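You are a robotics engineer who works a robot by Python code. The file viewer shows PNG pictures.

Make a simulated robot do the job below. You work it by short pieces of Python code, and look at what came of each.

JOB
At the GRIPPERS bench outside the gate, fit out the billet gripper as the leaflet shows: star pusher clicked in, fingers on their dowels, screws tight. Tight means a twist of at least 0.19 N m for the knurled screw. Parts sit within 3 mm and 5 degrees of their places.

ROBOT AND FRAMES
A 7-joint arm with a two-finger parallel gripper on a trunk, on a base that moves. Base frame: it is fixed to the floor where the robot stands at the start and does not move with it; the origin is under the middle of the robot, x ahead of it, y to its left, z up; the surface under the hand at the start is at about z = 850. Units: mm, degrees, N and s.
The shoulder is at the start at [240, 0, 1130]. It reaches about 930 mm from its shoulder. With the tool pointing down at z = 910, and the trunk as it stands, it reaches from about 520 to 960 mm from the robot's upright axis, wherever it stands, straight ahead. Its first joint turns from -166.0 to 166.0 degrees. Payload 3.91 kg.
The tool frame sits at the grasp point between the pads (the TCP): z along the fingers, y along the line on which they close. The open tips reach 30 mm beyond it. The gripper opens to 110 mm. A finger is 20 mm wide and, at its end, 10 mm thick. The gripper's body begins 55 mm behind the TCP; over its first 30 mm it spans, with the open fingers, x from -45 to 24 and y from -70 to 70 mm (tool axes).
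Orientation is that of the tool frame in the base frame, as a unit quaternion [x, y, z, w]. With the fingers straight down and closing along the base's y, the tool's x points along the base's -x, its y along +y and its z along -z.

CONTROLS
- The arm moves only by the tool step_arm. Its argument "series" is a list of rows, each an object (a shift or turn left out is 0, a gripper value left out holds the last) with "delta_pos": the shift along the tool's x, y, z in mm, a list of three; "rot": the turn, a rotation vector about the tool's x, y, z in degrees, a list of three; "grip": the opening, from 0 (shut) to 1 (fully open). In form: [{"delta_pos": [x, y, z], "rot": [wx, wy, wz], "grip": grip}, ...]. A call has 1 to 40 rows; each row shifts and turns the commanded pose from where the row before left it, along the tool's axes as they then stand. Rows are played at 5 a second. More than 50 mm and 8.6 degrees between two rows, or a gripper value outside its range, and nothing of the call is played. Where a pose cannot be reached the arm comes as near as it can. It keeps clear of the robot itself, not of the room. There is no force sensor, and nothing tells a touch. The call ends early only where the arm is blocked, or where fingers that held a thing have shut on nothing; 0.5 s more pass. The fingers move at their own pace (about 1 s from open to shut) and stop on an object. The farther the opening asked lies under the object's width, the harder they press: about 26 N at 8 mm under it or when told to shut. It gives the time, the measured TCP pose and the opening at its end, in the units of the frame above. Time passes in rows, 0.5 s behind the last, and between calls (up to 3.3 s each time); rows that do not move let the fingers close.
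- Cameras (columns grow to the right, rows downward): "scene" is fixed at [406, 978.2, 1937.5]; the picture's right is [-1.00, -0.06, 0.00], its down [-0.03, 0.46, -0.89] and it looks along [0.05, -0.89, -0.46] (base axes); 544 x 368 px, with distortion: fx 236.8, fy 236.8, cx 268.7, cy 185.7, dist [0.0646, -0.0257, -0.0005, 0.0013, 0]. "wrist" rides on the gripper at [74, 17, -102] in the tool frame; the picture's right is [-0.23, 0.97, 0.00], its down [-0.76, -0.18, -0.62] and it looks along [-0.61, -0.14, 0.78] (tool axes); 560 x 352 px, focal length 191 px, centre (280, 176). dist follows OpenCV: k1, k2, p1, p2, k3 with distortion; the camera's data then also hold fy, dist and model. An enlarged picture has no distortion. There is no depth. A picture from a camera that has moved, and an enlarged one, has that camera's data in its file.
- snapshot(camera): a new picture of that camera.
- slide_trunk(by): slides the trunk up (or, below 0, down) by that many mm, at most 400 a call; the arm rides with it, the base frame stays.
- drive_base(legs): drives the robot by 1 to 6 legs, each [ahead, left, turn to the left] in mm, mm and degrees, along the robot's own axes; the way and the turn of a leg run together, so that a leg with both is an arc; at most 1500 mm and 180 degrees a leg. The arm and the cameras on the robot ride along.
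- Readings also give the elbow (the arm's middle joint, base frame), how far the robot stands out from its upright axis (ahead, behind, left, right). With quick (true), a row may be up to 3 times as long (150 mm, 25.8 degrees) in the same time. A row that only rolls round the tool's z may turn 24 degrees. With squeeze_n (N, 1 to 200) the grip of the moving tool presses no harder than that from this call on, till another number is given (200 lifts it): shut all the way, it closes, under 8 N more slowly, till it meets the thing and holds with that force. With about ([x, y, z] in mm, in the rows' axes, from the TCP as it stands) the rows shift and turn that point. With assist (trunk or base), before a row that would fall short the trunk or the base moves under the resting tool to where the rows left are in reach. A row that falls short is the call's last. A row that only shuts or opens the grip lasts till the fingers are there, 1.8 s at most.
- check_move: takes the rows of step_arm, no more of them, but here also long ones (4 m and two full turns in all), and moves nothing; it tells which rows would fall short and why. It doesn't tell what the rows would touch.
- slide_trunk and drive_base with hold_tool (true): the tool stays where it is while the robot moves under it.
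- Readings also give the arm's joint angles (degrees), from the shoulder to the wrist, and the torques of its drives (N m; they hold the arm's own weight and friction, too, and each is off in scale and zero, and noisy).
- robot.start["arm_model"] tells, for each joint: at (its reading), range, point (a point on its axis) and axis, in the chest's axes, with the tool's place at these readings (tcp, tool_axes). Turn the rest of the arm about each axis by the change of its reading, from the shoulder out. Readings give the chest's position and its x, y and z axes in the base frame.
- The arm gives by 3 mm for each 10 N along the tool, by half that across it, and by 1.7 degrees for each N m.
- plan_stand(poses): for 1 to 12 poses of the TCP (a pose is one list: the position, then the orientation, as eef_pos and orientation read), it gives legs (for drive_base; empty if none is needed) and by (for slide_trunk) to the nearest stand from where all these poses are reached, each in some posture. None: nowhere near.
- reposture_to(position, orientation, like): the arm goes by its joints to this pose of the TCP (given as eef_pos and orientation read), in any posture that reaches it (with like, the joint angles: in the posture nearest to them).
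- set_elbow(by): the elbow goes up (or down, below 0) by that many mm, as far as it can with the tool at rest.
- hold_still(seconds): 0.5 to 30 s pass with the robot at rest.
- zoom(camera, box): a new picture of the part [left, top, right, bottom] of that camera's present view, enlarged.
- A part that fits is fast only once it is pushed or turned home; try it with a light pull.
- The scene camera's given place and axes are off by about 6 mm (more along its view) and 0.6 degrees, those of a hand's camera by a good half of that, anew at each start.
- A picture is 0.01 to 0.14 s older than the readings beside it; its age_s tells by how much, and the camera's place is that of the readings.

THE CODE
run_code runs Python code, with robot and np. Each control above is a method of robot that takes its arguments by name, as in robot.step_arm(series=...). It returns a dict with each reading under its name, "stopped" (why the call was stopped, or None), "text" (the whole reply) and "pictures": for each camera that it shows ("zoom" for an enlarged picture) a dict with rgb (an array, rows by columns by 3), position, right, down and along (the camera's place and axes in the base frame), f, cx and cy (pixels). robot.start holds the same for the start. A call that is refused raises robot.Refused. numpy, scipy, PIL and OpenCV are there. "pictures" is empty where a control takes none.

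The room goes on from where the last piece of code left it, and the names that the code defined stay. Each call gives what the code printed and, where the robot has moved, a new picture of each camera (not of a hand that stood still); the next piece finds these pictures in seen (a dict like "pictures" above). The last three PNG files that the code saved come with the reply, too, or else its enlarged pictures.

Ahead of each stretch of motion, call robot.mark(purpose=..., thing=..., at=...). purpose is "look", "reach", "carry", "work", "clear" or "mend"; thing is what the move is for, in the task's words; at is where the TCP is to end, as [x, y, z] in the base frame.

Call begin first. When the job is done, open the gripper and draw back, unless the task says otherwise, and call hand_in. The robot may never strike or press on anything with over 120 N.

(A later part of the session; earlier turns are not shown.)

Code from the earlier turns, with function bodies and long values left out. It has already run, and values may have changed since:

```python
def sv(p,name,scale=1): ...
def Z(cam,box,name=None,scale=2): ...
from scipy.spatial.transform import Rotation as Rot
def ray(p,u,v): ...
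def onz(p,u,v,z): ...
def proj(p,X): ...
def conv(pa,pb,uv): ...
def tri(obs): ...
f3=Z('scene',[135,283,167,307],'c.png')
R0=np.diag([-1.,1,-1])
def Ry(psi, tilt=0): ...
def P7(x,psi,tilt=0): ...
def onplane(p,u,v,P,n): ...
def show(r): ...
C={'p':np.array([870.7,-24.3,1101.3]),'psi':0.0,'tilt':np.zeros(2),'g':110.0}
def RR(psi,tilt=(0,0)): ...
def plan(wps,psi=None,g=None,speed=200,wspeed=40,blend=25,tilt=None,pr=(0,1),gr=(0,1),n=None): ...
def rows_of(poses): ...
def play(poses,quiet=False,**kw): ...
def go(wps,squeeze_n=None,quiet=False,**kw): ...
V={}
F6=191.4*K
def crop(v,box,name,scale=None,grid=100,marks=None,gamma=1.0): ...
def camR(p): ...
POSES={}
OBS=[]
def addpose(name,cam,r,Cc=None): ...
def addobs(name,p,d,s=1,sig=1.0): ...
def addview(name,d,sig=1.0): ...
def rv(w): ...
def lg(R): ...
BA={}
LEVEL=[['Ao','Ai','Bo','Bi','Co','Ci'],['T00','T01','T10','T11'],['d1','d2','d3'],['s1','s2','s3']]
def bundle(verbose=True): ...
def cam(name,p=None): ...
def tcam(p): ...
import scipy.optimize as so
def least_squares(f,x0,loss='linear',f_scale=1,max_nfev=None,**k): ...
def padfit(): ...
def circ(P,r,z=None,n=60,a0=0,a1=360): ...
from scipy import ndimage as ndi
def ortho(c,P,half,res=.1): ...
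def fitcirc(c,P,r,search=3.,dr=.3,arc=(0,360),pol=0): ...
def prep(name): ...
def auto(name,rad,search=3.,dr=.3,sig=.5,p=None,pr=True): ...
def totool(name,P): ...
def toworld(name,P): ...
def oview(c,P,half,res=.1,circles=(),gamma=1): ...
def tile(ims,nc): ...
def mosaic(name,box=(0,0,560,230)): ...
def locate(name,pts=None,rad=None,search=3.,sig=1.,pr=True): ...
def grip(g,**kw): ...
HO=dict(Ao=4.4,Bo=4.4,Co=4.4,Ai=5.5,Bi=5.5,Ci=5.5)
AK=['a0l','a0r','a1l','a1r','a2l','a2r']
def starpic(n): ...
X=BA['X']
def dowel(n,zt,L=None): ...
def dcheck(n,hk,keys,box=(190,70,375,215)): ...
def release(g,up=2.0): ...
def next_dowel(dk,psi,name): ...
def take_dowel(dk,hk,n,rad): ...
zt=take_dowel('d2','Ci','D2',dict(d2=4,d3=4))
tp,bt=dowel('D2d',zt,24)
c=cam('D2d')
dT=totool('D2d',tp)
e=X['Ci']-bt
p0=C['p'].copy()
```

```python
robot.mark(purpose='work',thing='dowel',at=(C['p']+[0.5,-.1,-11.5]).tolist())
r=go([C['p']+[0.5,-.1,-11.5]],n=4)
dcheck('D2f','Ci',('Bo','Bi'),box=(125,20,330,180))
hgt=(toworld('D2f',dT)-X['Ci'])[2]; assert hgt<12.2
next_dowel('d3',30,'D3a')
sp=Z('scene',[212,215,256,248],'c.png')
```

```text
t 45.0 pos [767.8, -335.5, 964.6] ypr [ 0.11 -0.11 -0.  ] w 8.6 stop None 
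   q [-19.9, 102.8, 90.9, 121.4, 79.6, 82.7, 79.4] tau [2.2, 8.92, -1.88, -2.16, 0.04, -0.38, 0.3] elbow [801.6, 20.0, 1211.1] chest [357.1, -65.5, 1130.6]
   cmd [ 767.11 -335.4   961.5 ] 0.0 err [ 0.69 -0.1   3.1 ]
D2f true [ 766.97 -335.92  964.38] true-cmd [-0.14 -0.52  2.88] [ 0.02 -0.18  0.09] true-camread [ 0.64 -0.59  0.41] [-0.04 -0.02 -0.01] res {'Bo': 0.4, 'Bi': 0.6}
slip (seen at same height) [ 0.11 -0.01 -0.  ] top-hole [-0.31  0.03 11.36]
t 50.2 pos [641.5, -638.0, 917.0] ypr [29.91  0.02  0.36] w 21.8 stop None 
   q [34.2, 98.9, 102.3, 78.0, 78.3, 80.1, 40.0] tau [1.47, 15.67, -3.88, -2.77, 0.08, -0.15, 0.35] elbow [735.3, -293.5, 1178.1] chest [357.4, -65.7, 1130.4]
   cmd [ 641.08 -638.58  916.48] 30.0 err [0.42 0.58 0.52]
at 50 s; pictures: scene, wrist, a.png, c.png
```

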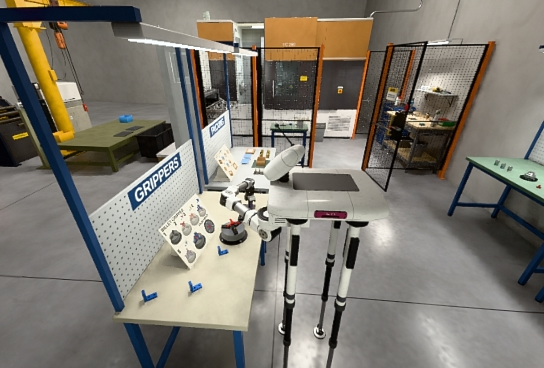

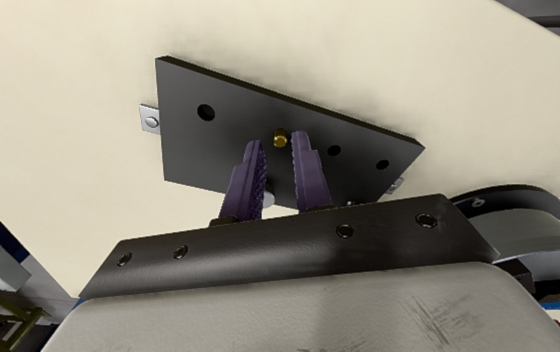

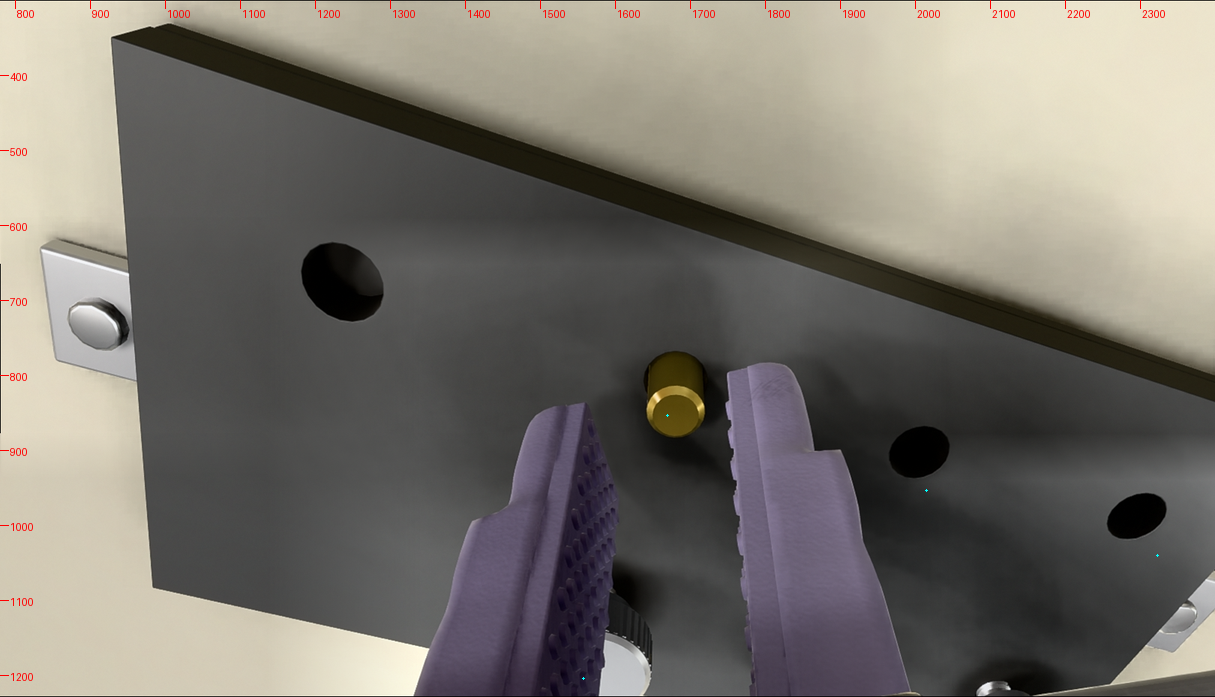

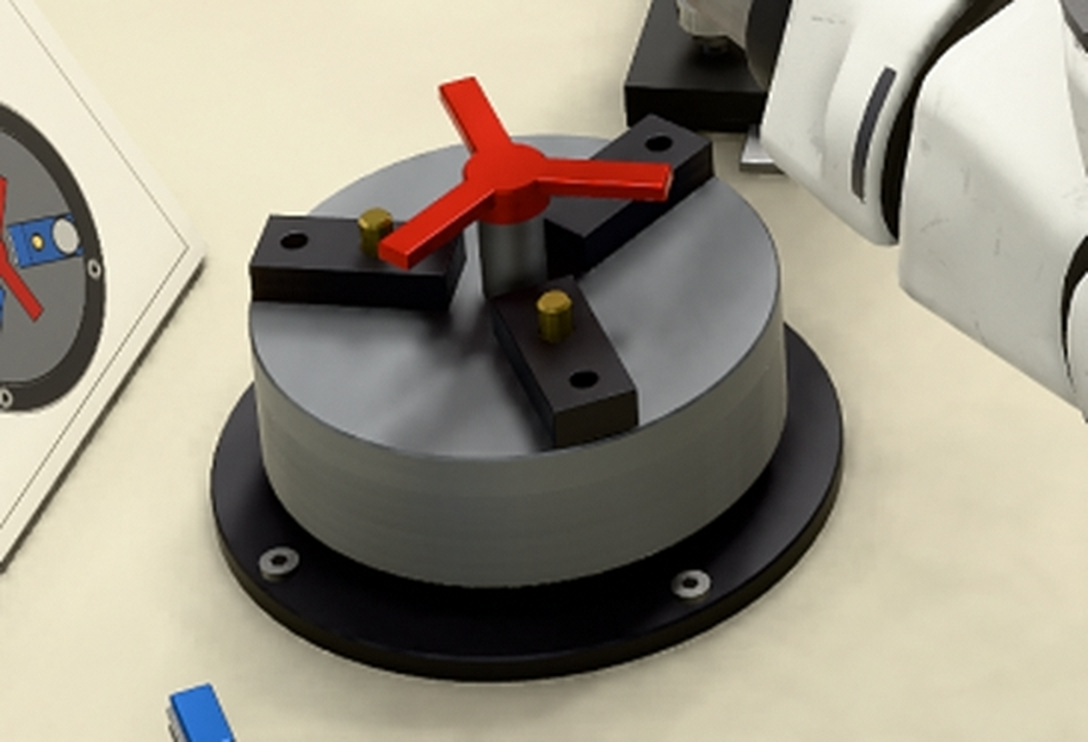

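```python
for k in '123': X['h'+k]=np.r_[X['d'+k][:2],X['T00'][2]]
X['hs']=np.r_[np.mean([X[k] for k in AK],0)[:2],X['T00'][2]]
locate('D3a',pts=dict(T01=(780+111/.75,300+37/.75),T11=(780+153/.75,300+587/.75)),rad=dict(d3=4),sig=1.5)
c=cam('D3a')
for k,rr in (('h1',5.75),('h2',5.75),('hs',6.75)):
    f=fitcirc(c,X[k],rr,1.5,.5); print(k,f[0]-X[k],f[1:]); X[k]=f[0]
zt=take_dowel('d3','Bi','D3',dict(d3=4,h2=5.75,hs=6.6))
```

```text
D3a d3 [-0.44  1.25] 3.97 0.38
D3a true [ 641.86 -639.97  916.42] true-cmd [ 0.79 -1.39 -0.06] [ 0.23  0.15 -0.08] true-camread [ 0.27 -0.67  0.18] [-0.01 -0.02 -0.04] res {'T01': 0.6, 'T11': 0.4, 'd3': 0.5}
h1 [0.21 0.17 0.  ] (np.float64(5.727645754806348), np.float64(0.6735111136582371))
h2 [0.09 0.13 0.  ] (np.float64(5.797122641168114), np.float64(0.5703178848420887))
hs [ 0.21 -0.3   0.  ] (np.float64(6.808038144355322), np.float64(0.6000311697394071))
[  0.07   1.01 -16.24]
t 51.1 pos [642.9, -637.2, 902.1] ypr [29.91  0.16  0.28] w 17.5 stop None 
   q [34.1, 97.7, 103.2, 78.4, 79.3, 78.9, 39.7] tau [0.9, 15.71, -3.68, -2.4, 0.17, -0.17, 0.31] elbow [736.2, -290.2, 1170.2] chest [357.5, -65.7, 1130.4]
   cmd [ 641.14 -637.57  900.24] 30.0 err [1.76 0.37 1.86]
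D3b d3 [0.73 1.  ] 4.02 0.41
D3b h2 [0.73 1.26] 5.83 0.59
D3b hs [0.65 0.79] 6.82 0.62
D3b true [ 642.28 -637.97  900.74] true-cmd [ 1.14 -0.41  0.5 ] [ 0.24  0.34 -0.08] true-camread [-0.96 -0.98 -0.55] [-0.09  0.04 -0.01] res {'d3': 0.3, 'h2': 0.1, 'hs': 0.0}
in tool [ 0.73 -0.72 21.56]
t 51.9 pos [642.9, -637.1, 902.1] ypr [29.91  0.16  0.28] w 8.7 stop None 
   q [34.1, 97.7, 103.2, 78.4, 79.3, 78.9, 39.7] tau [1.38, 15.81, -3.78, -2.72, 0.13, -0.13, 0.32] elbow [735.4, -293.7, 1172.1] chest [357.5, -65.7, 1130.4]
   cmd [ 641.14 -637.57  900.24] 30.0 err [1.76 0.47 1.86]
t 55.4 pos [702.8, -370.8, 988.6] ypr [29.91  0.16  0.28] w 8.6 stop None 
   q [-12.3, 105.0, 87.6, 124.1, 75.9, 83.7, 38.9] tau [0.85, 10.19, -3.6, -2.74, 0.15, -0.21, 0.3] elbow [805.5, -24.2, 1223.2] chest [357.5, -65.8, 1130.6]
   cmd [ 703.18 -371.38  988.  ] 30.0 err [-0.38  0.58  0.6 ]
at 55 s; pictures: scene, wrist, a.png
```

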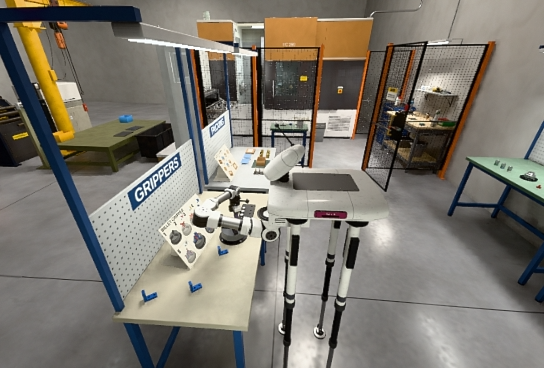

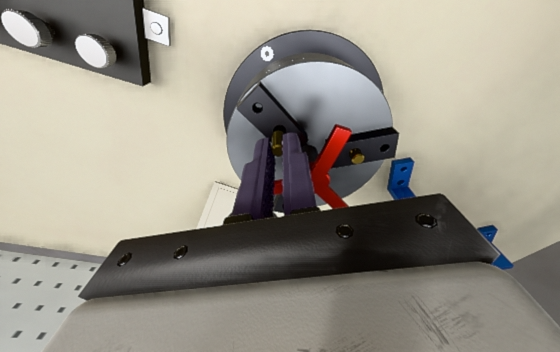

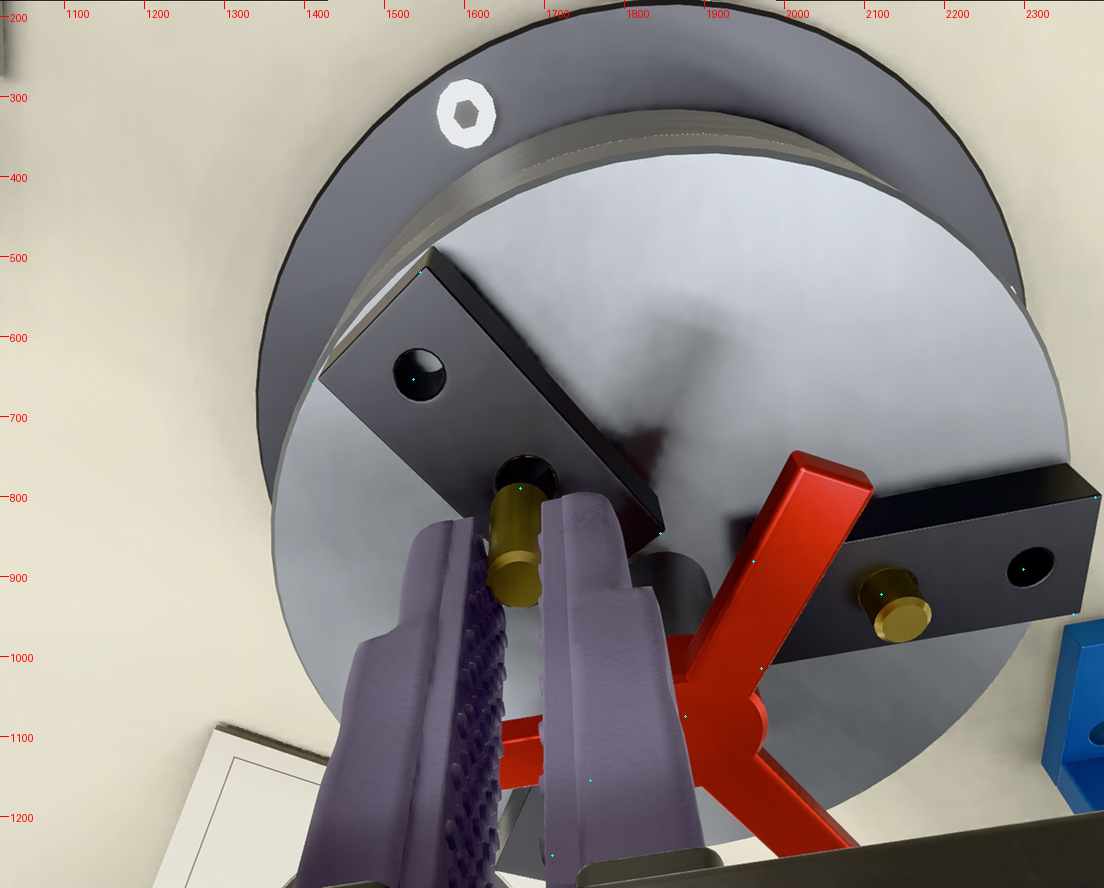

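```python
mosaic('D3d',(0,0,430,205))
P=lambda x0,y0,s,**k:{a:(x0+u/s,y0+w/s) for a,(u,w) in k.items()}
locate('D3d',pts=P(1020,180,.8,B3=(426,267),B4=(319,378),B2=(665,530),A4=(1101,495),A3=(1080,612)),rad={k:HO[k] for k in ('Ao','Bo','Bi')},sig=1.5)
tp,bt=dowel('D3d',zt,24); print(tp-X['Bi'],bt-X['Bi'])
dT=totool('D3d',tp); e=X['Bi']-bt; p0=C['p'].copy()
assert np.abs((tp-bt)[:2]).max()<.6 and np.abs(e[:2]).max()<3
r=go([p0+[e[0],e[1],-7],p0+[e[0],e[1],-15]],n=6)
dcheck('D3e','Bi',('Bo','Ao'),box=(225,75,412,190))
```

```text
D3d Ao [-1.02  0.8 ] 4.22 0.52
D3d Bo [-1.15  0.69] 4.32 0.64
D3d Bi [-1.12  0.63] 5.56 0.26
D3d true [ 704.74 -371.86  987.62] true-cmd [ 1.56 -0.48 -0.38] [ 0.28  0.2  -0.07] true-camread [ 0.35 -0.24  0.73] [-0.08 -0.03  0.02] res {'B3': 1.1, 'B4': 0.5, 'B2': 0.9, 'A4': 1.8, 'A3': 0.5, 'Ao': 0.8, 'Bo': 0.7, 'Bi': 0.2}
top [ 0.82 -0.29 21.56] (np.float64(3.9498101321415664), np.float64(0.22028694762679848))
24 [ -0.03   0.09 -24.  ] (np.float64(4.987151987007847), np.float64(0.4554992936085433))
[ 0.22 -1.04 34.08] [ 0.19 -0.95 10.08]
t 56.7 pos [704.6, -370.1, 979.2] ypr [30.02 -0.11 -0.03] w 8.6 stop None 
   q [-12.1, 104.5, 88.8, 124.6, 77.3, 82.9, 38.4] tau [1.48, 7.48, -0.43, -2.24, -0.06, -0.6, 0.39] elbow [804.5, -26.7, 1222.1] chest [355.5, -65.5, 1130.1]
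   cmd [ 702.99 -370.43  973.  ] 30.0 err [1.61 0.33 6.2 ]
D3e true [ 703.45 -371.85  978.67] true-cmd [ 0.46 -1.42  5.67] [ 0.1  -0.02 -0.02] true-camread [ 0.29 -0.68  0.88] [-0.03 -0.06 -0.03] res {'Bo': 0.4, 'Ao': 0.3}
slip (seen at same height) [-0.13  0.1   0.  ] top-hole [-0.99 -1.09 25.13]
at 57 s; pictures: scene, wrist, a.png
```

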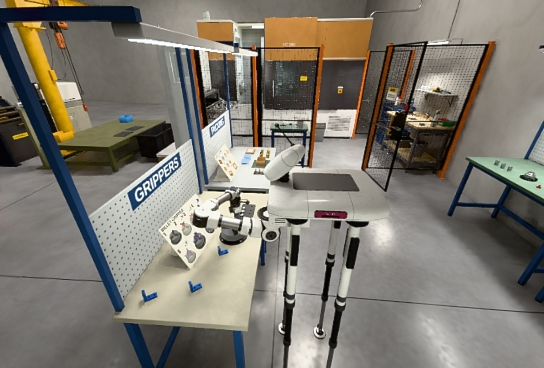

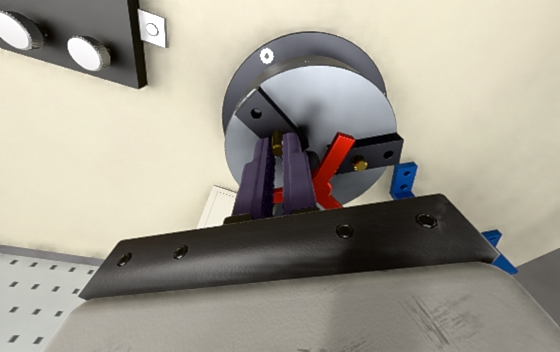

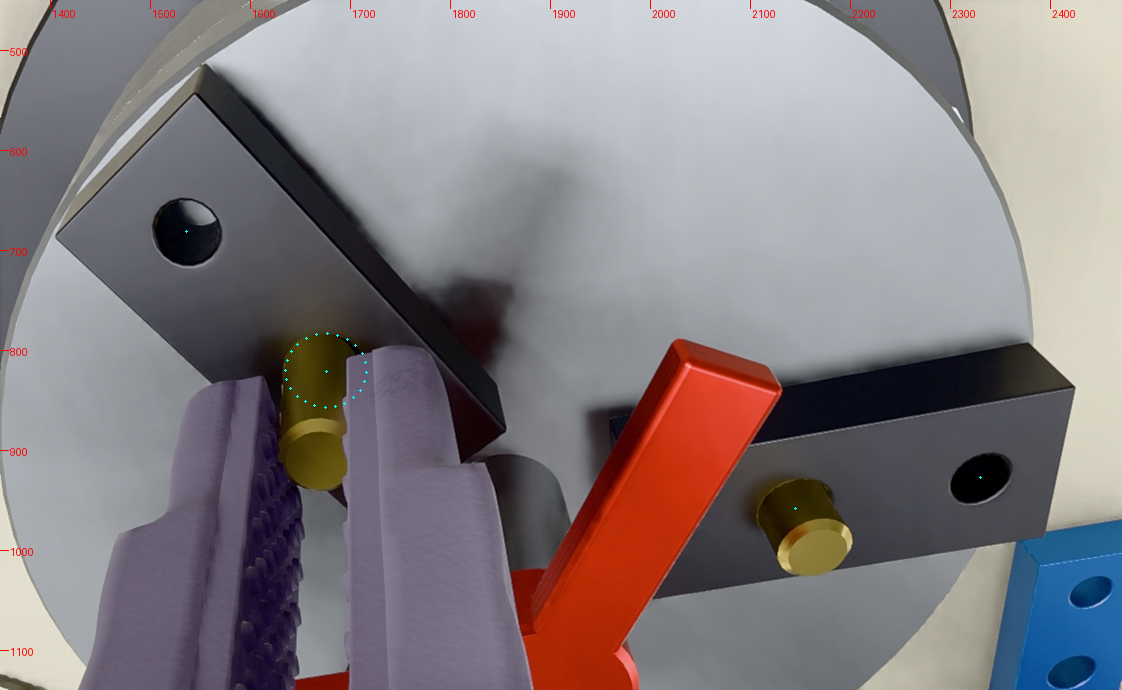

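```python
p0=C['p'].copy()
robot.mark(purpose='mend',thing='dowel',at=(p0+[.9,1,6.8]).tolist())
r=go([p0+[0,0,5],p0+[.9,1.0,6.8]],n=3)
dcheck('D3f','Bi',('Bo','Ao'),box=(225,75,412,190))
```

```text
t 57.6 pos [704.7, -369.9, 981.4] ypr [30.02 -0.03  0.11] w 8.6 stop None 
   q [-12.4, 104.6, 88.5, 124.7, 77.0, 83.0, 38.5] tau [1.92, 10.4, -3.46, -2.92, 0.01, -0.04, 0.32] elbow [804.3, -22.2, 1222.3] chest [356.0, -66.0, 1129.6]
   cmd [ 703.89 -369.43  979.8 ] 30.0 err [ 0.81 -0.47  1.6 ]
D3f true [ 704.1  -370.89  979.84] true-cmd [ 0.21 -1.46  0.04] [ 0.03 -0.01 -0.  ] true-camread [0.25 0.17 0.08] [-0.01 -0.    0.08] res {'Bo': 0.3, 'Ao': 0.4}
slip (seen at same height) [-0.1   0.03  0.  ] top-hole [-0.34 -0.16 26.3 ]
at 58 s; pictures: scene, wrist, a.png
```

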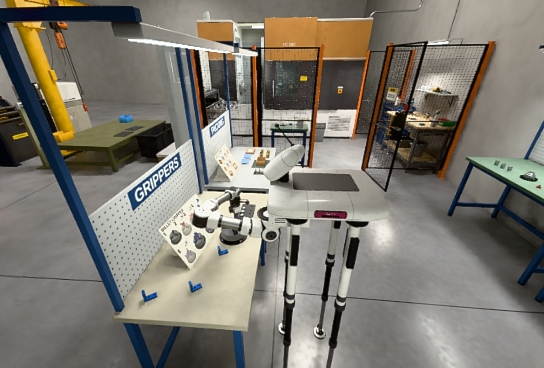

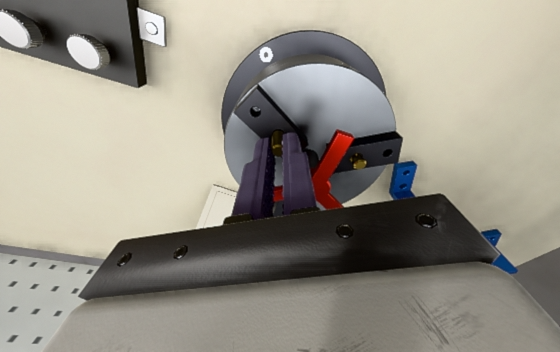

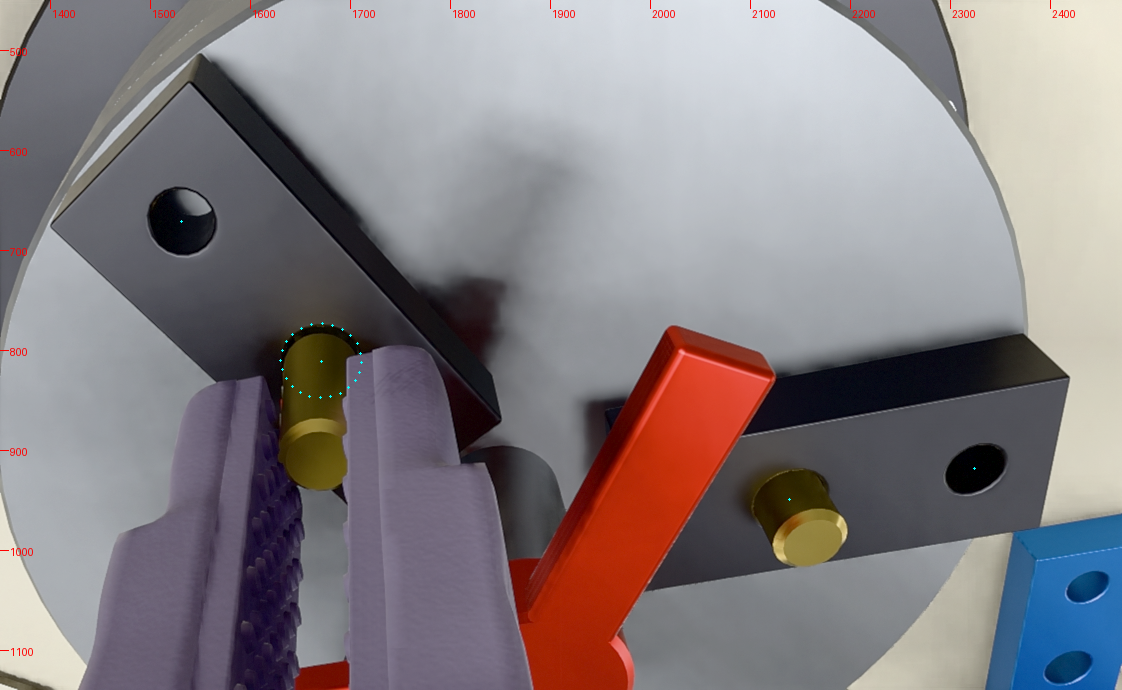

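```python
p0=C['p'].copy()
robot.mark(purpose='carry',thing='dowel',at=(p0+[.2,.1,-5]).tolist())
r=go([p0+[.2,.1,-5]],n=2)
dcheck('D3g','Bi',('Bo','Ao'),box=(225,75,412,190))
e=toworld('D3g',dT)-X['Bi']; assert e[2]<23
robot.mark(purpose='work',thing='dowel',at=(C['p']+[0,0,-12]).tolist())
r=go([C['p']+[-e[0],-e[1],-(e[2]-11.35)-2]],n=4)
dcheck('D3h','Bi',('Bo','Ao'),box=(225,80,412,190))
```

```text
t 58.3 pos [704.4, -368.2, 975.9] ypr [29.91  0.05  0.25] w 8.6 stop None 
   q [-12.3, 104.3, 89.2, 124.6, 77.6, 82.7, 38.6] tau [0.85, 10.13, -3.39, -2.92, 0.5, -0.22, 0.32] elbow [805.8, -24.5, 1215.8] chest [355.8, -66.0, 1129.7]
   cmd [ 704.09 -369.33  974.8 ] 30.0 err [0.31 1.13 1.1 ]
D3g true [ 704.77 -370.8   974.85] true-cmd [ 0.68 -1.47  0.05] [ 0.04  0.21 -0.04] true-camread [ 0.7  -2.3   0.67] [-0.07 -0.07  0.06] res {'Bo': 0.7, 'Ao': 0.5}
slip (seen at same height) [-0.09  0.05 -0.  ] top-hole [ 0.24 -0.07 21.31]
t 59.3 pos [704.9, -369.3, 966.2] ypr [29.91 -0.06  0.22] w 8.6 stop None 
   q [-12.1, 103.6, 90.5, 125.0, 79.0, 81.9, 38.2] tau [1.76, 9.08, -2.34, -2.11, 0.09, -0.28, 0.29] elbow [805.3, -24.4, 1213.7] chest [355.8, -65.9, 1129.9]
   cmd [ 703.85 -369.26  962.84] 30.0 err [ 1.05 -0.04  3.36]
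D3h true [ 704.37 -371.09  964.95] true-cmd [ 0.52 -1.83  2.11] [ 0.04 -0.01 -0.02] true-camread [-0.38  0.47 -0.51] [-0.02  0.06  0.2 ] res {'Bo': 0.5, 'Ao': 0.9}
slip (seen at same height) [-0.06  0.04  0.  ] top-hole [-0.07 -0.36 11.41]
at 59 s; pictures: scene, wrist, a.png
```

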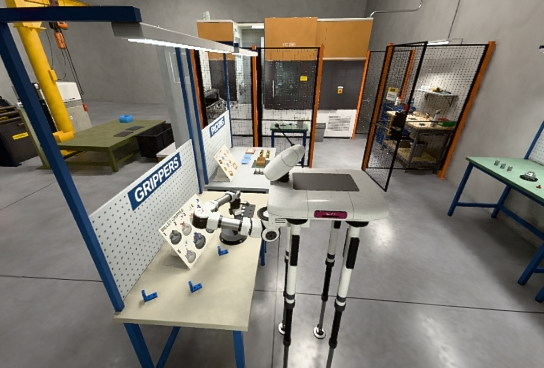

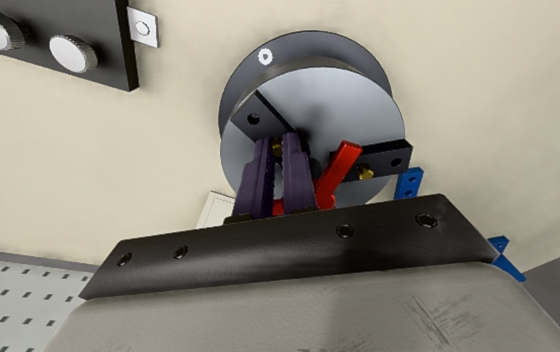

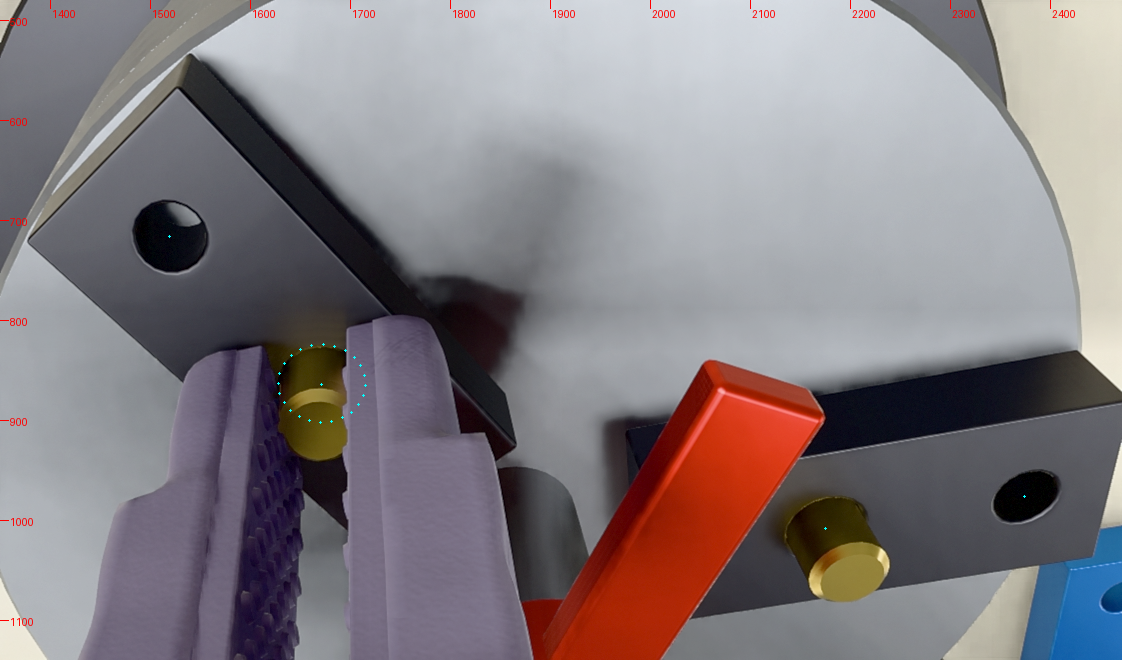

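```python
FK=['oh','ih','ft-','ft+','fb+','tf-','tb-','tb+','tf+']
a2=np.degrees(np.arctan2(*(X['F2ih']-X['F2oh'])[[1,0]])); print(a2,{k:((X['F2'+k]-X['F2ih'])@rv([0,0,a2])).round(1).tolist() for k in FK})
FM={'oh':[-26,0,0],'ih':[0,0,0],'ft-':[-36.5,-12.8,0],'ft+':[-36.5,12.8,0],'fb+':[-36.5,12.8,-11.7],'fb-':[-36.5,-12.8,-11.7],'tf-':[21.4,-12.7,47.4],'tb-':[10.5,-12.7,47.4],'tb+':[10.5,12.7,47.4],'tf+':[21.4,12.7,47.4]}
def fitfinger(c,pts,z=None,free_tilt=False,x0=None):
    ks=list(pts); M=np.array([FM[k] for k in ks]); uv=np.array([pts[k] for k in ks]); sg=np.array([.5 if k in('oh','ih') else 1.5 for k in ks])[:,None]
    if x0 is None:
        a=onz(c,*pts['ih'],z); b=onz(c,*pts['oh'],z); x0=np.r_[a,np.degrees(np.arctan2(*(a-b)[[1,0]])),0,0]
    f=lambda x:np.r_[((proj(c,x[:3]+M@(rv([x[4],x[5],0])@rv([0,0,x[3]])).T)-uv)/sg).ravel(),x[4:]/(.5 if free_tilt else .001),(x[2]-x0[2])/(.5 if z is None else .05)]
    s=least_squares(f,x0); print('finger',s.x,'rms',np.sqrt((s.fun**2).mean()).round(2)); return s.x
def fpt(x,p): return x[:3]+np.asarray(p,float)@(rv([x[4],x[5],0])@rv([0,0,x[3]])).T
c=cam('D2d'); xF1=fitfinger(c,{o[1][2:]:(o[2]*F6+1680,o[3]*F6+1056) for o in OBS if o[0]=='D2d' and o[1][:2]=='F1'},860.3)
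xF2=np.r_[X['F2ih'],a2,0,0]
xF3=fitfinger(cam('scene',f3),{k:(u/2,w/2) for k,(u,w) in {'oh':(641,362),'ih':(474,428),'ft-':(699,279),'ft+':(723,391),'fb+':(736,436),'tf-':(254,231),'tb-':(329,203),'tb+':(346,314),'tf+':(274,346)}.items()},860.3)
p0=C['p'].copy(); tgt=fpt(xF1,[16,0,57.4]); print(tgt)
robot.mark(purpose='clear',thing='dowel',at=(p0+[0,0,55]).tolist())
play(release(18),quiet=True)
robot.mark(purpose='reach',thing='finger',at=tgt.tolist())
r=go([[p0[0],p0[1],1028],[tgt[0]-10,tgt[1]-35,1020],tgt+[0,0,65],tgt+[0,0,28]],psi=xF1[3],g=42,gr=(.3,1),speed=170,blend=22)
def fview(n,x,box=(190,30,380,200)):
    mosaic(n,box); prep(n); c=cam(n); crop(V[n],V[n]['box'],'a.png',1,marks=[(proj(c,fpt(x,list(FM.values()))),'yellow')],gamma=.8)
fview('F1a',xF1)
sp=Z('scene',[212,215,256,248],'c.png')
```

```text
39.181762574718334 {'oh': [-25.9, 0.0, -0.4], 'ih': [0.0, 0.0, 0.0], 'ft-': [-36.7, -12.8, -0.1], 'ft+': [-36.7, 12.6, -0.2], 'fb+': [-36.7, 12.5, -11.8], 'tf-': [21.4, -12.7, 47.3], 'tb-': [10.5, -12.6, 47.2], 'tb+': [10.5, 12.6, 47.1], 'tf+': [21.4, 12.4, 47.5]}
finger [ 765.23 -159.37  860.33   29.3    -0.      0.  ] rms 1.14
finger [1060.45  176.17  860.3    33.57    0.     -0.  ] rms 0.54
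[ 779.19 -151.54  917.73]
t 63.3 pos [780.7, -148.7, 947.0] ypr [29.43  0.    0.  ] w 41.5 stop None 
   q [-53.3, 96.0, 88.4, 136.0, 84.7, 86.8, 68.1] tau [1.53, 9.03, -2.82, -2.22, 0.16, -0.19, 0.36] elbow [698.5, 200.8, 1168.8] chest [355.9, -66.0, 1129.7]
   cmd [ 779.19 -151.54  945.73] 29.3 err [1.51 2.84 1.27]
at 63 s; pictures: scene, wrist, a.png, c.png
```

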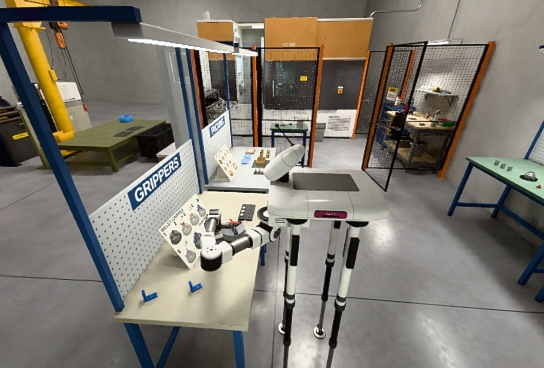

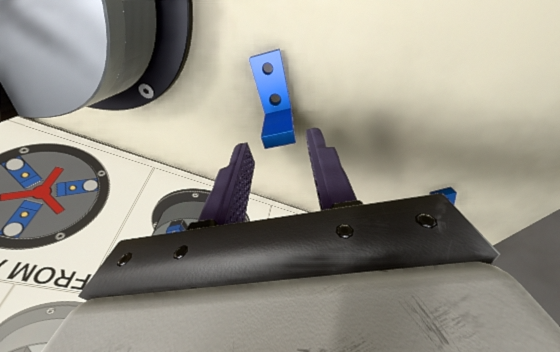

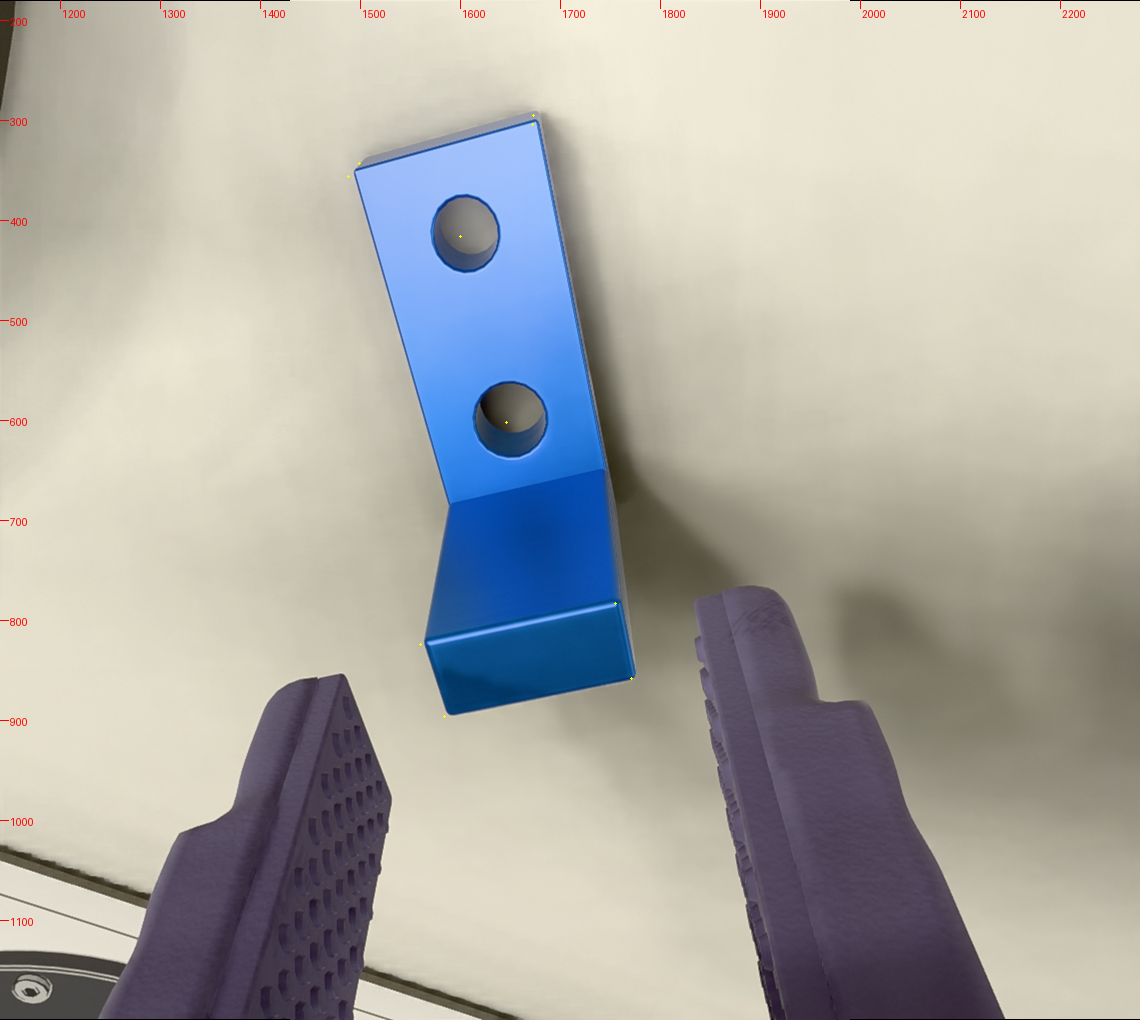

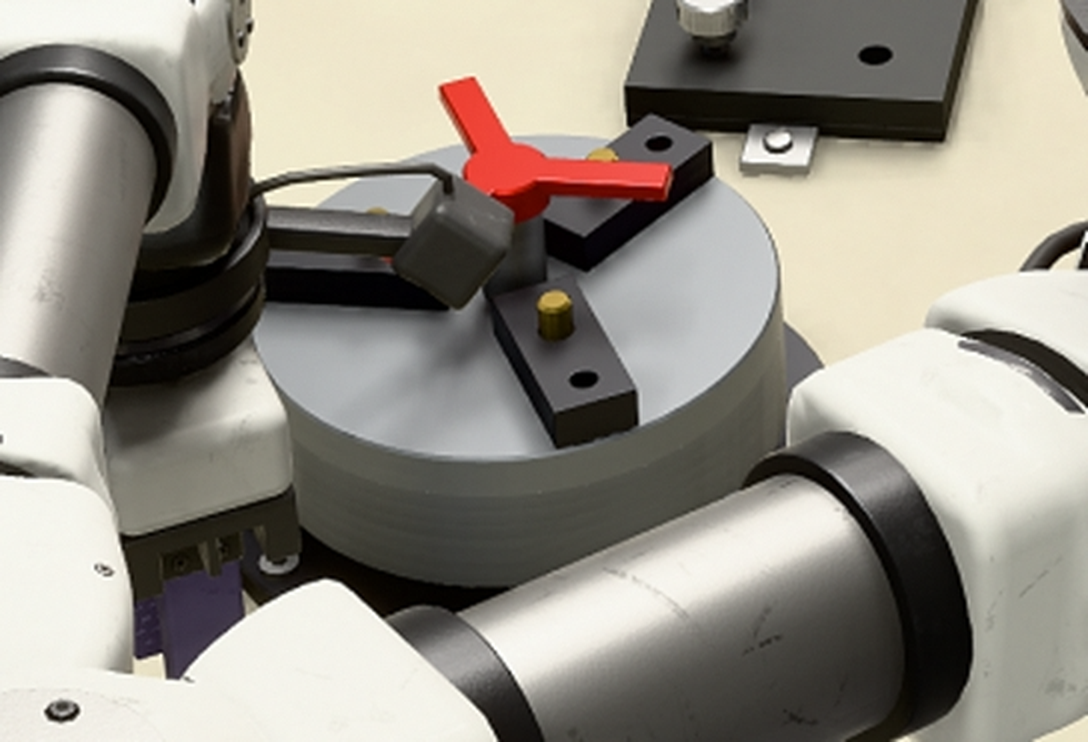

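```python
def holes(c,x,search=3):
    out={}
    for k,rr in (('oh',4.85),('ih',5.8)):
        f=fitcirc(c,fpt(x,FM[k]),rr,search,.3); out[k]=proj(c,f[0]); print('  ',k,(f[0]-fpt(x,FM[k]))[:2],round(f[1],2),round(f[2],2))
    return out
def fit2(n,x,extra={},free_tilt=False,search=3):
    c=cam(n); pts=holes(c,x,search); pts.update(extra); return fitfinger(c,pts,x0=x,free_tilt=free_tilt)
def PP(x0,y0,s,d): return {a:(x0+u/s,y0+w/s) for a,(u,w) in d.items()}
x=fit2('F1a',xF1,PP(1140,180,1,{'ft-':(355,171),'ft+':(538,121),'tb-':(426,642),'tb+':(620,600),'tf+':(635,677),'tf-':(448,716)}))
def take_finger(n,x):
    p,R=BA['T'][n+'a']; yaw=Rot.from_matrix(R@R0.T).as_euler('ZYX',degrees=True)[0]
    dl=fpt(x,[16,0,47.4])-toworld(n+'a',[0,0,10]); print('move',dl,x[3]-yaw); assert np.abs(dl[:2]).max()<8
    go([C['p']+[dl[0],dl[1],-8],C['p']+dl],psi=C['psi']+x[3]-yaw,n=5,g=35)
    r=grip(0); assert 22<r['grip_width']<28
    fview(n+'b',x,box=(225,45,325,190))
take_finger('F1',x); xF1=x
```

```text
oh [-0.54  0.5 ] 4.82 0.5
   ih [-0.65  0.39] 5.69 0.47
finger [ 764.68 -158.96  860.3    29.1    -0.      0.  ] rms 0.6
move [ -1.07  -0.62 -28.46] -0.24129787811232362
t 64.5 pos [778.4, -150.8, 916.6] ypr [29.43  0.08  0.14] w 34.9 stop None 
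   q [-52.8, 94.2, 93.2, 136.3, 89.4, 84.8, 67.5] tau [1.39, 9.45, -3.17, -1.83, 0.11, -0.16, 0.36] elbow [698.5, 203.2, 1157.2] chest [356.0, -66.0, 1129.7]
   cmd [ 778.12 -152.17  917.27] 29.05 err [ 0.28  1.37 -0.67]
t 65.5 pos [778.4, -150.8, 916.7] ypr [29.43  0.11  0.03] w 25.4 stop None 
   q [-52.9, 94.2, 93.2, 136.3, 89.4, 84.7, 67.5] tau [1.25, 9.33, -2.95, -1.55, 0.08, -0.08, 0.33] elbow [701.2, 202.2, 1156.4] chest [358.5, -65.3, 1130.0]
   cmd [ 778.12 -152.17  917.27] 29.05 err [ 0.28  1.37 -0.57]
at 66 s; pictures: scene, wrist, a.png
```

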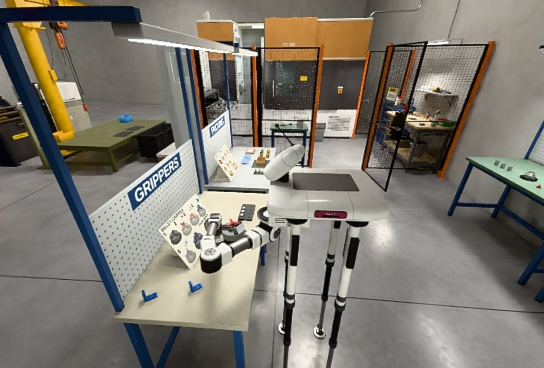

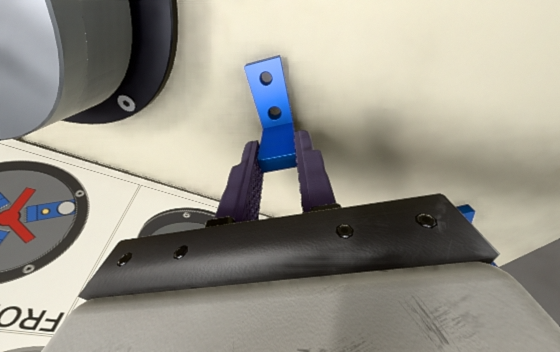

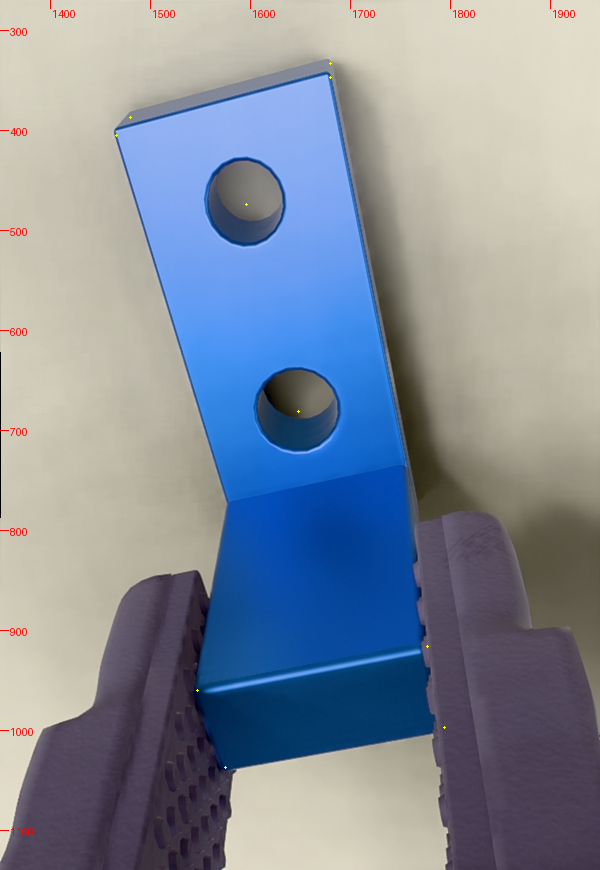

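```python
JD={'A':-61.05,'B':58.87,'C':178.9}
def carry_finger(n,x,J,wps,speed=170,box=(130,30,430,200),pr=(.15,.85)):
    p,R=BA['T'][n+'b']; yaw=Rot.from_matrix(R@R0.T).as_euler('ZYX',degrees=True)[0]
    H_=dict(ih=totool(n+'b',x[:3]),R=R.T@rv([0,0,x[3]])); print('in tool',H_['ih'],x[3]-yaw)
    psi=JD[J]-(x[3]-yaw); tgt=X[J+'i']+[0,0,11.7+11.4+4]-RR(psi)@H_['ih']-[.5,0,0]
    ps=plan(wps+[[tgt[0],tgt[1],1062],tgt],psi=psi,pr=pr,speed=speed,blend=18,wspeed=40)
    ck=robot.check_move(series=rows_of(ps[:40]))['text']; print(len(ps),ck); assert 'every row' in ck
    robot.mark(purpose='carry',thing='finger',at=tgt.tolist()); play(ps)
    n+='c'; mosaic(n,box); prep(n); c=cam(n)
    crop(V[n],V[n]['box'],'a.png',.7,marks=[(proj(c,[X[k] for k in LEVEL[0]]),'cyan'),(proj(c,fpt(heldx(n,H_),list(FM.values()))),'yellow')],gamma=.8)
    return H_
def heldx(n,H_):
    p,R=BA['T'][n]; Rf=R@H_['R']; e=Rot.from_matrix(Rf).as_euler('zyx',degrees=True); return np.r_[toworld(n,H_['ih']),e[0],e[2],e[1]]
x=fit2('F1b',xF1,PP(1350,270,1,{'ft-':(115,130),'ft+':(330,72),'tb-':(198,691),'tf-':(226,769)}))
HF=carry_finger('F1',x,'B',[np.r_[C['p'][:2],1062]])
```

```text
oh [-0.19 -0.27] 4.84 0.51
   ih [-0.2  -0.27] 5.72 0.45
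finger [ 764.29 -159.19  860.8    29.2    -0.      0.  ] rms 0.86
in tool [15.93  0.03 55.99] -0.15989874921144676
16 every row is in reach
t 69.2 pos [712.4, -357.1, 1013.9] ypr [58.98  0.06 -0.1 ] w 25.4 stop None 
   q [-15.4, 106.4, 83.7, 124.4, 73.0, 85.9, 11.8] tau [1.0, 10.39, -3.63, -3.05, 0.0, -0.1, 0.37] elbow [798.7, -6.5, 1236.2] chest [358.5, -65.3, 1129.6]
   cmd [ 711.6  -357.73 1015.07] 59.03 err [ 0.8   0.63 -1.17]
at 69 s; pictures: scene, wrist, a.png
```

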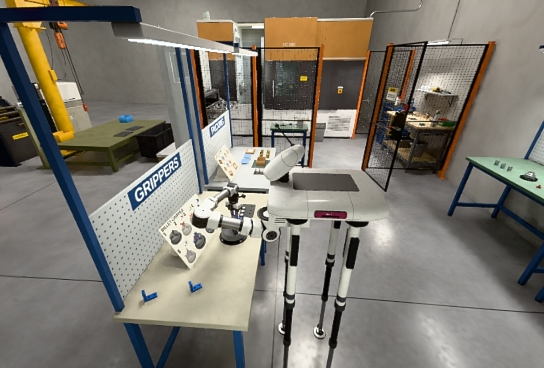

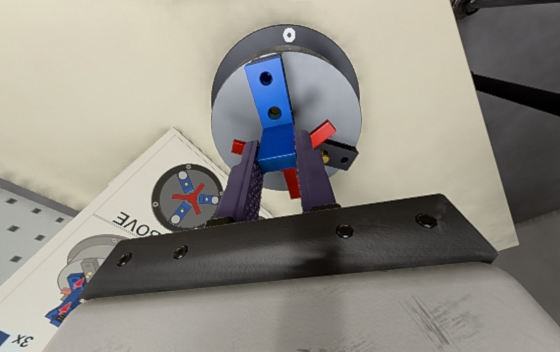

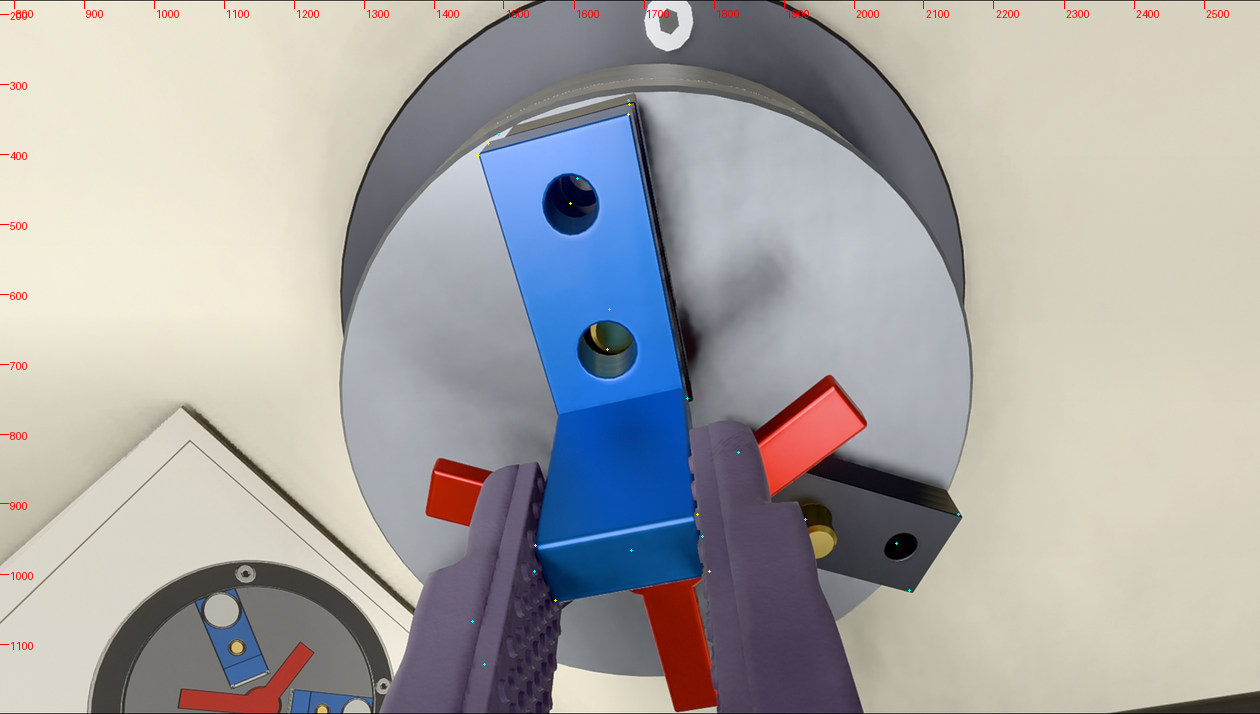

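```python
def rimpts(n,R,z,search=2.5,pol=-1):
    c=cam(n); g=np.log(c['rgb'].astype('f4').mean(2)+20); out=[]; bx=c.get('box',[0,0,3360,1380])
    for a in np.arange(0,360,4.):
        rr=np.arange(R-search,R+search,.05); d=np.array([np.cos(np.radians(a)),np.sin(np.radians(a)),0]); t=np.array([-d[1],d[0],0])
        pr=0
        for o in (-.6,0,.6):
            uv=proj(c,np.r_[X['H'][:2],z]+rr[:,None]*d+o*t); pr=pr+ndi.map_coordinates(g,[uv[:,1]-.5,uv[:,0]-.5],order=1)/3
        if uv[:,0].min()<bx[0]+4 or uv[:,0].max()>bx[2]-4 or uv[:,1].min()<bx[1]+4 or uv[:,1].max()>bx[3]-4: continue
        gr=pol*ndi.gaussian_filter1d(pr,3,order=1)
        pk=[i for i in range(5,len(gr)-5) if gr[i]>=gr[i-1] and gr[i]>gr[i+1] and gr[i]>.025]
        if pk: out.append((a,rr[pk[0]],proj(c,np.r_[X['H'][:2],z]+rr[pk[0]]*d)))
    return out
for n in ('B0','P0','D1d','D3d','D2d'):
    o=rimpts(n,78.5,X['H'][2]); rr=np.array([q[1] for q in o]); print(n,len(o),np.percentile(rr,[20,50,80]))
for n,k,uv in (('P0','g1',(1587,40)),('D3d','g2',(1603,322))): print(k,onz(cam(n),*uv,858)-X['H'])
crop(V['F1c'],(1560,590,1760,770),'a.png',4,gamma=.6)
```

```text
B0 29 [80.05 80.1  80.12]
P0 45 [79.9  80.05 80.05]
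D1d 38 [80.   80.05 80.1 ]
D3d 41 [79.9  79.95 80.  ]
D2d 28 [80.05 80.07 80.35]
g1 [-61.83  64.06 -60.29]
g2 [-63.97 -61.71 -60.29]
at 69 s; pictures: a.png
```

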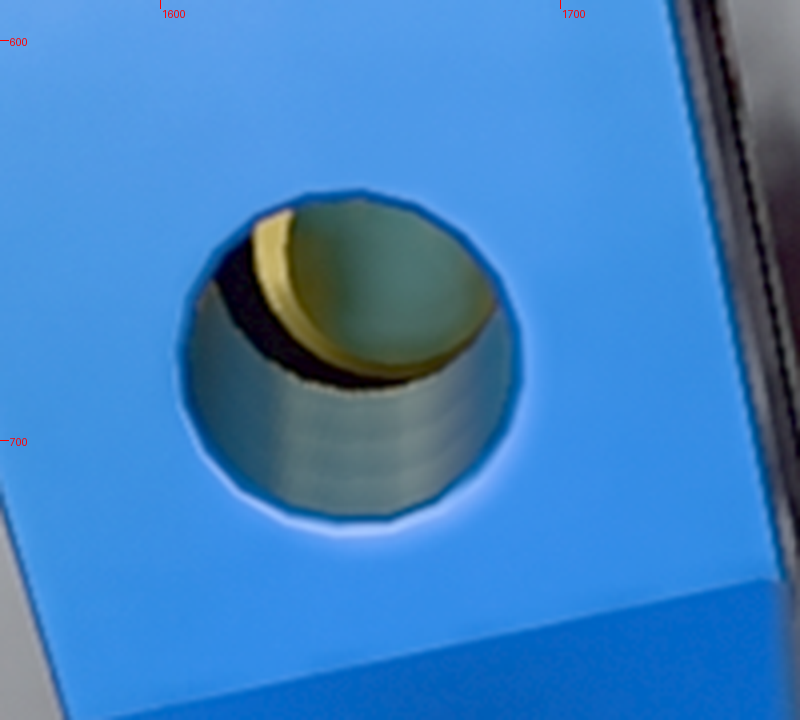

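```python
def loc2(name,rad={},pts=None,pr=False):
    prep(name); q=POSES[name]; Mt,Mg=BA['Mt'],BA['Mg']
    if pts: addobs(name,V[name],pts,1,1.5)
    for it,srch in enumerate((3.,1.)):
        if rad: auto(name,rad,srch,dr=.2,pr=pr and it==1)
        ob=[o for o in OBS if o[0]==name and o[1] in BA['X']]
        Xs=np.array([BA['X'][o[1]] for o in ob]).reshape(-1,3); uv=np.array([o[2:4] for o in ob]).reshape(-1,2); sg=np.array([o[4] for o in ob])
        rp=np.array([o[2] for o in rimpts(name,80.03,X['H'][2],srch)]); rd=np.c_[(rp-[1680,1056])/F6,np.ones(len(rp))]
        def res(x):
            p,R=q['ep']+x[:3],rv(x[3:])@q['eR']; cp,cR=p+R@Mt[0],R@Mt[1]; Y=(Xs-cp)@cR
            D=rd@cR.T; Q=cp+D*((X['H'][2]-cp[2])/D[:,2:])
            return np.r_[(np.linalg.norm(Q[:,:2]-X['H'][:2],axis=1)-80.03)/.12,((Y[:,:2]/Y[:,2:]-uv)/sg[:,None]).ravel(),x[:3]/1.,x[3:]/.15,(p+R@Mg[0]-q['cp'])/.8,lg(R@Mg[1]@q['cR'].T)/.07]
        s=so.least_squares(res,np.zeros(6),loss='soft_l1',x_scale='jac'); s=so.least_squares(res,s.x,loss='cauchy',f_scale=1.5,x_scale='jac')
        p,R=q['ep']+s.x[:3],rv(s.x[3:])@q['eR']; BA['T'][name]=(p,R)
    e=np.linalg.norm(s.fun[len(rp):len(rp)+2*len(ob)].reshape(-1,2),axis=1)
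    print(name,'true',p,'true-cmd',p-q['C']['p'],lg(R@RR(q['C']['psi'],q['C']['tilt']).T),'rim',(np.abs(s.fun[:len(rp)])<2).sum(),'/',len(rp),{o[1]:round(float(x),1) for o,x in zip(ob,e)})
loc2('F1c',dict(Ao=4.3),pts=P(780,180,.7,A4=(962,517),A3=(913,592)),pr=True)
xh=heldx('F1c',HF); c=cam('F1c'); holes(c,xh,1)
dt=fitcirc(c,X['Bi']+[0,0,11.4],4,1,.1,arc=(-40,100)); print('dowel top',dt[0]-X['Bi'],dt[1:])
print('hole bottom',fpt(xh,[0,0,-11.7])-X['Bi'],xh[3:], 'seen',fitcirc(c,fpt(xh,[0,0,-11.7]),5.5,1,.2,arc=(0,120)))
crop(V['F1c'],(1560,590,1760,770),'a.png',4,gamma=.6,marks=[(proj(c,circ(X['Bi']+[0,0,11.4],4,n=30)),'red'),(proj(c,circ(fpt(xh,[0,0,-11.7]),5.5,n=30)),'yellow')])
```

```text
F1c Ao [0.09 0.24] 4.18 0.54
F1c true [ 711.69 -359.29 1014.15] true-cmd [ 0.1  -1.56 -0.92] [-0.04 -0.04 -0.03] rim 52 / 52 {'A4': 1.2, 'A3': 0.2, 'Ao': 2.4}
   oh [0.03 0.07] 4.81 0.51
   ih [ 0.04 -0.03] 5.68 0.46
dowel top [ 0.41 -0.13 11.4 ] (np.float64(4.377974218727507), np.float64(0.4760154833247502))
hole bottom [-0.34 -1.6  14.48] [58.84 -0.05 -0.13] seen (array([ 703.61, -372.89,  946.46]), np.float64(5.33214990198559), np.float64(0.5446885404944413))
at 69 s; pictures: a.png
```

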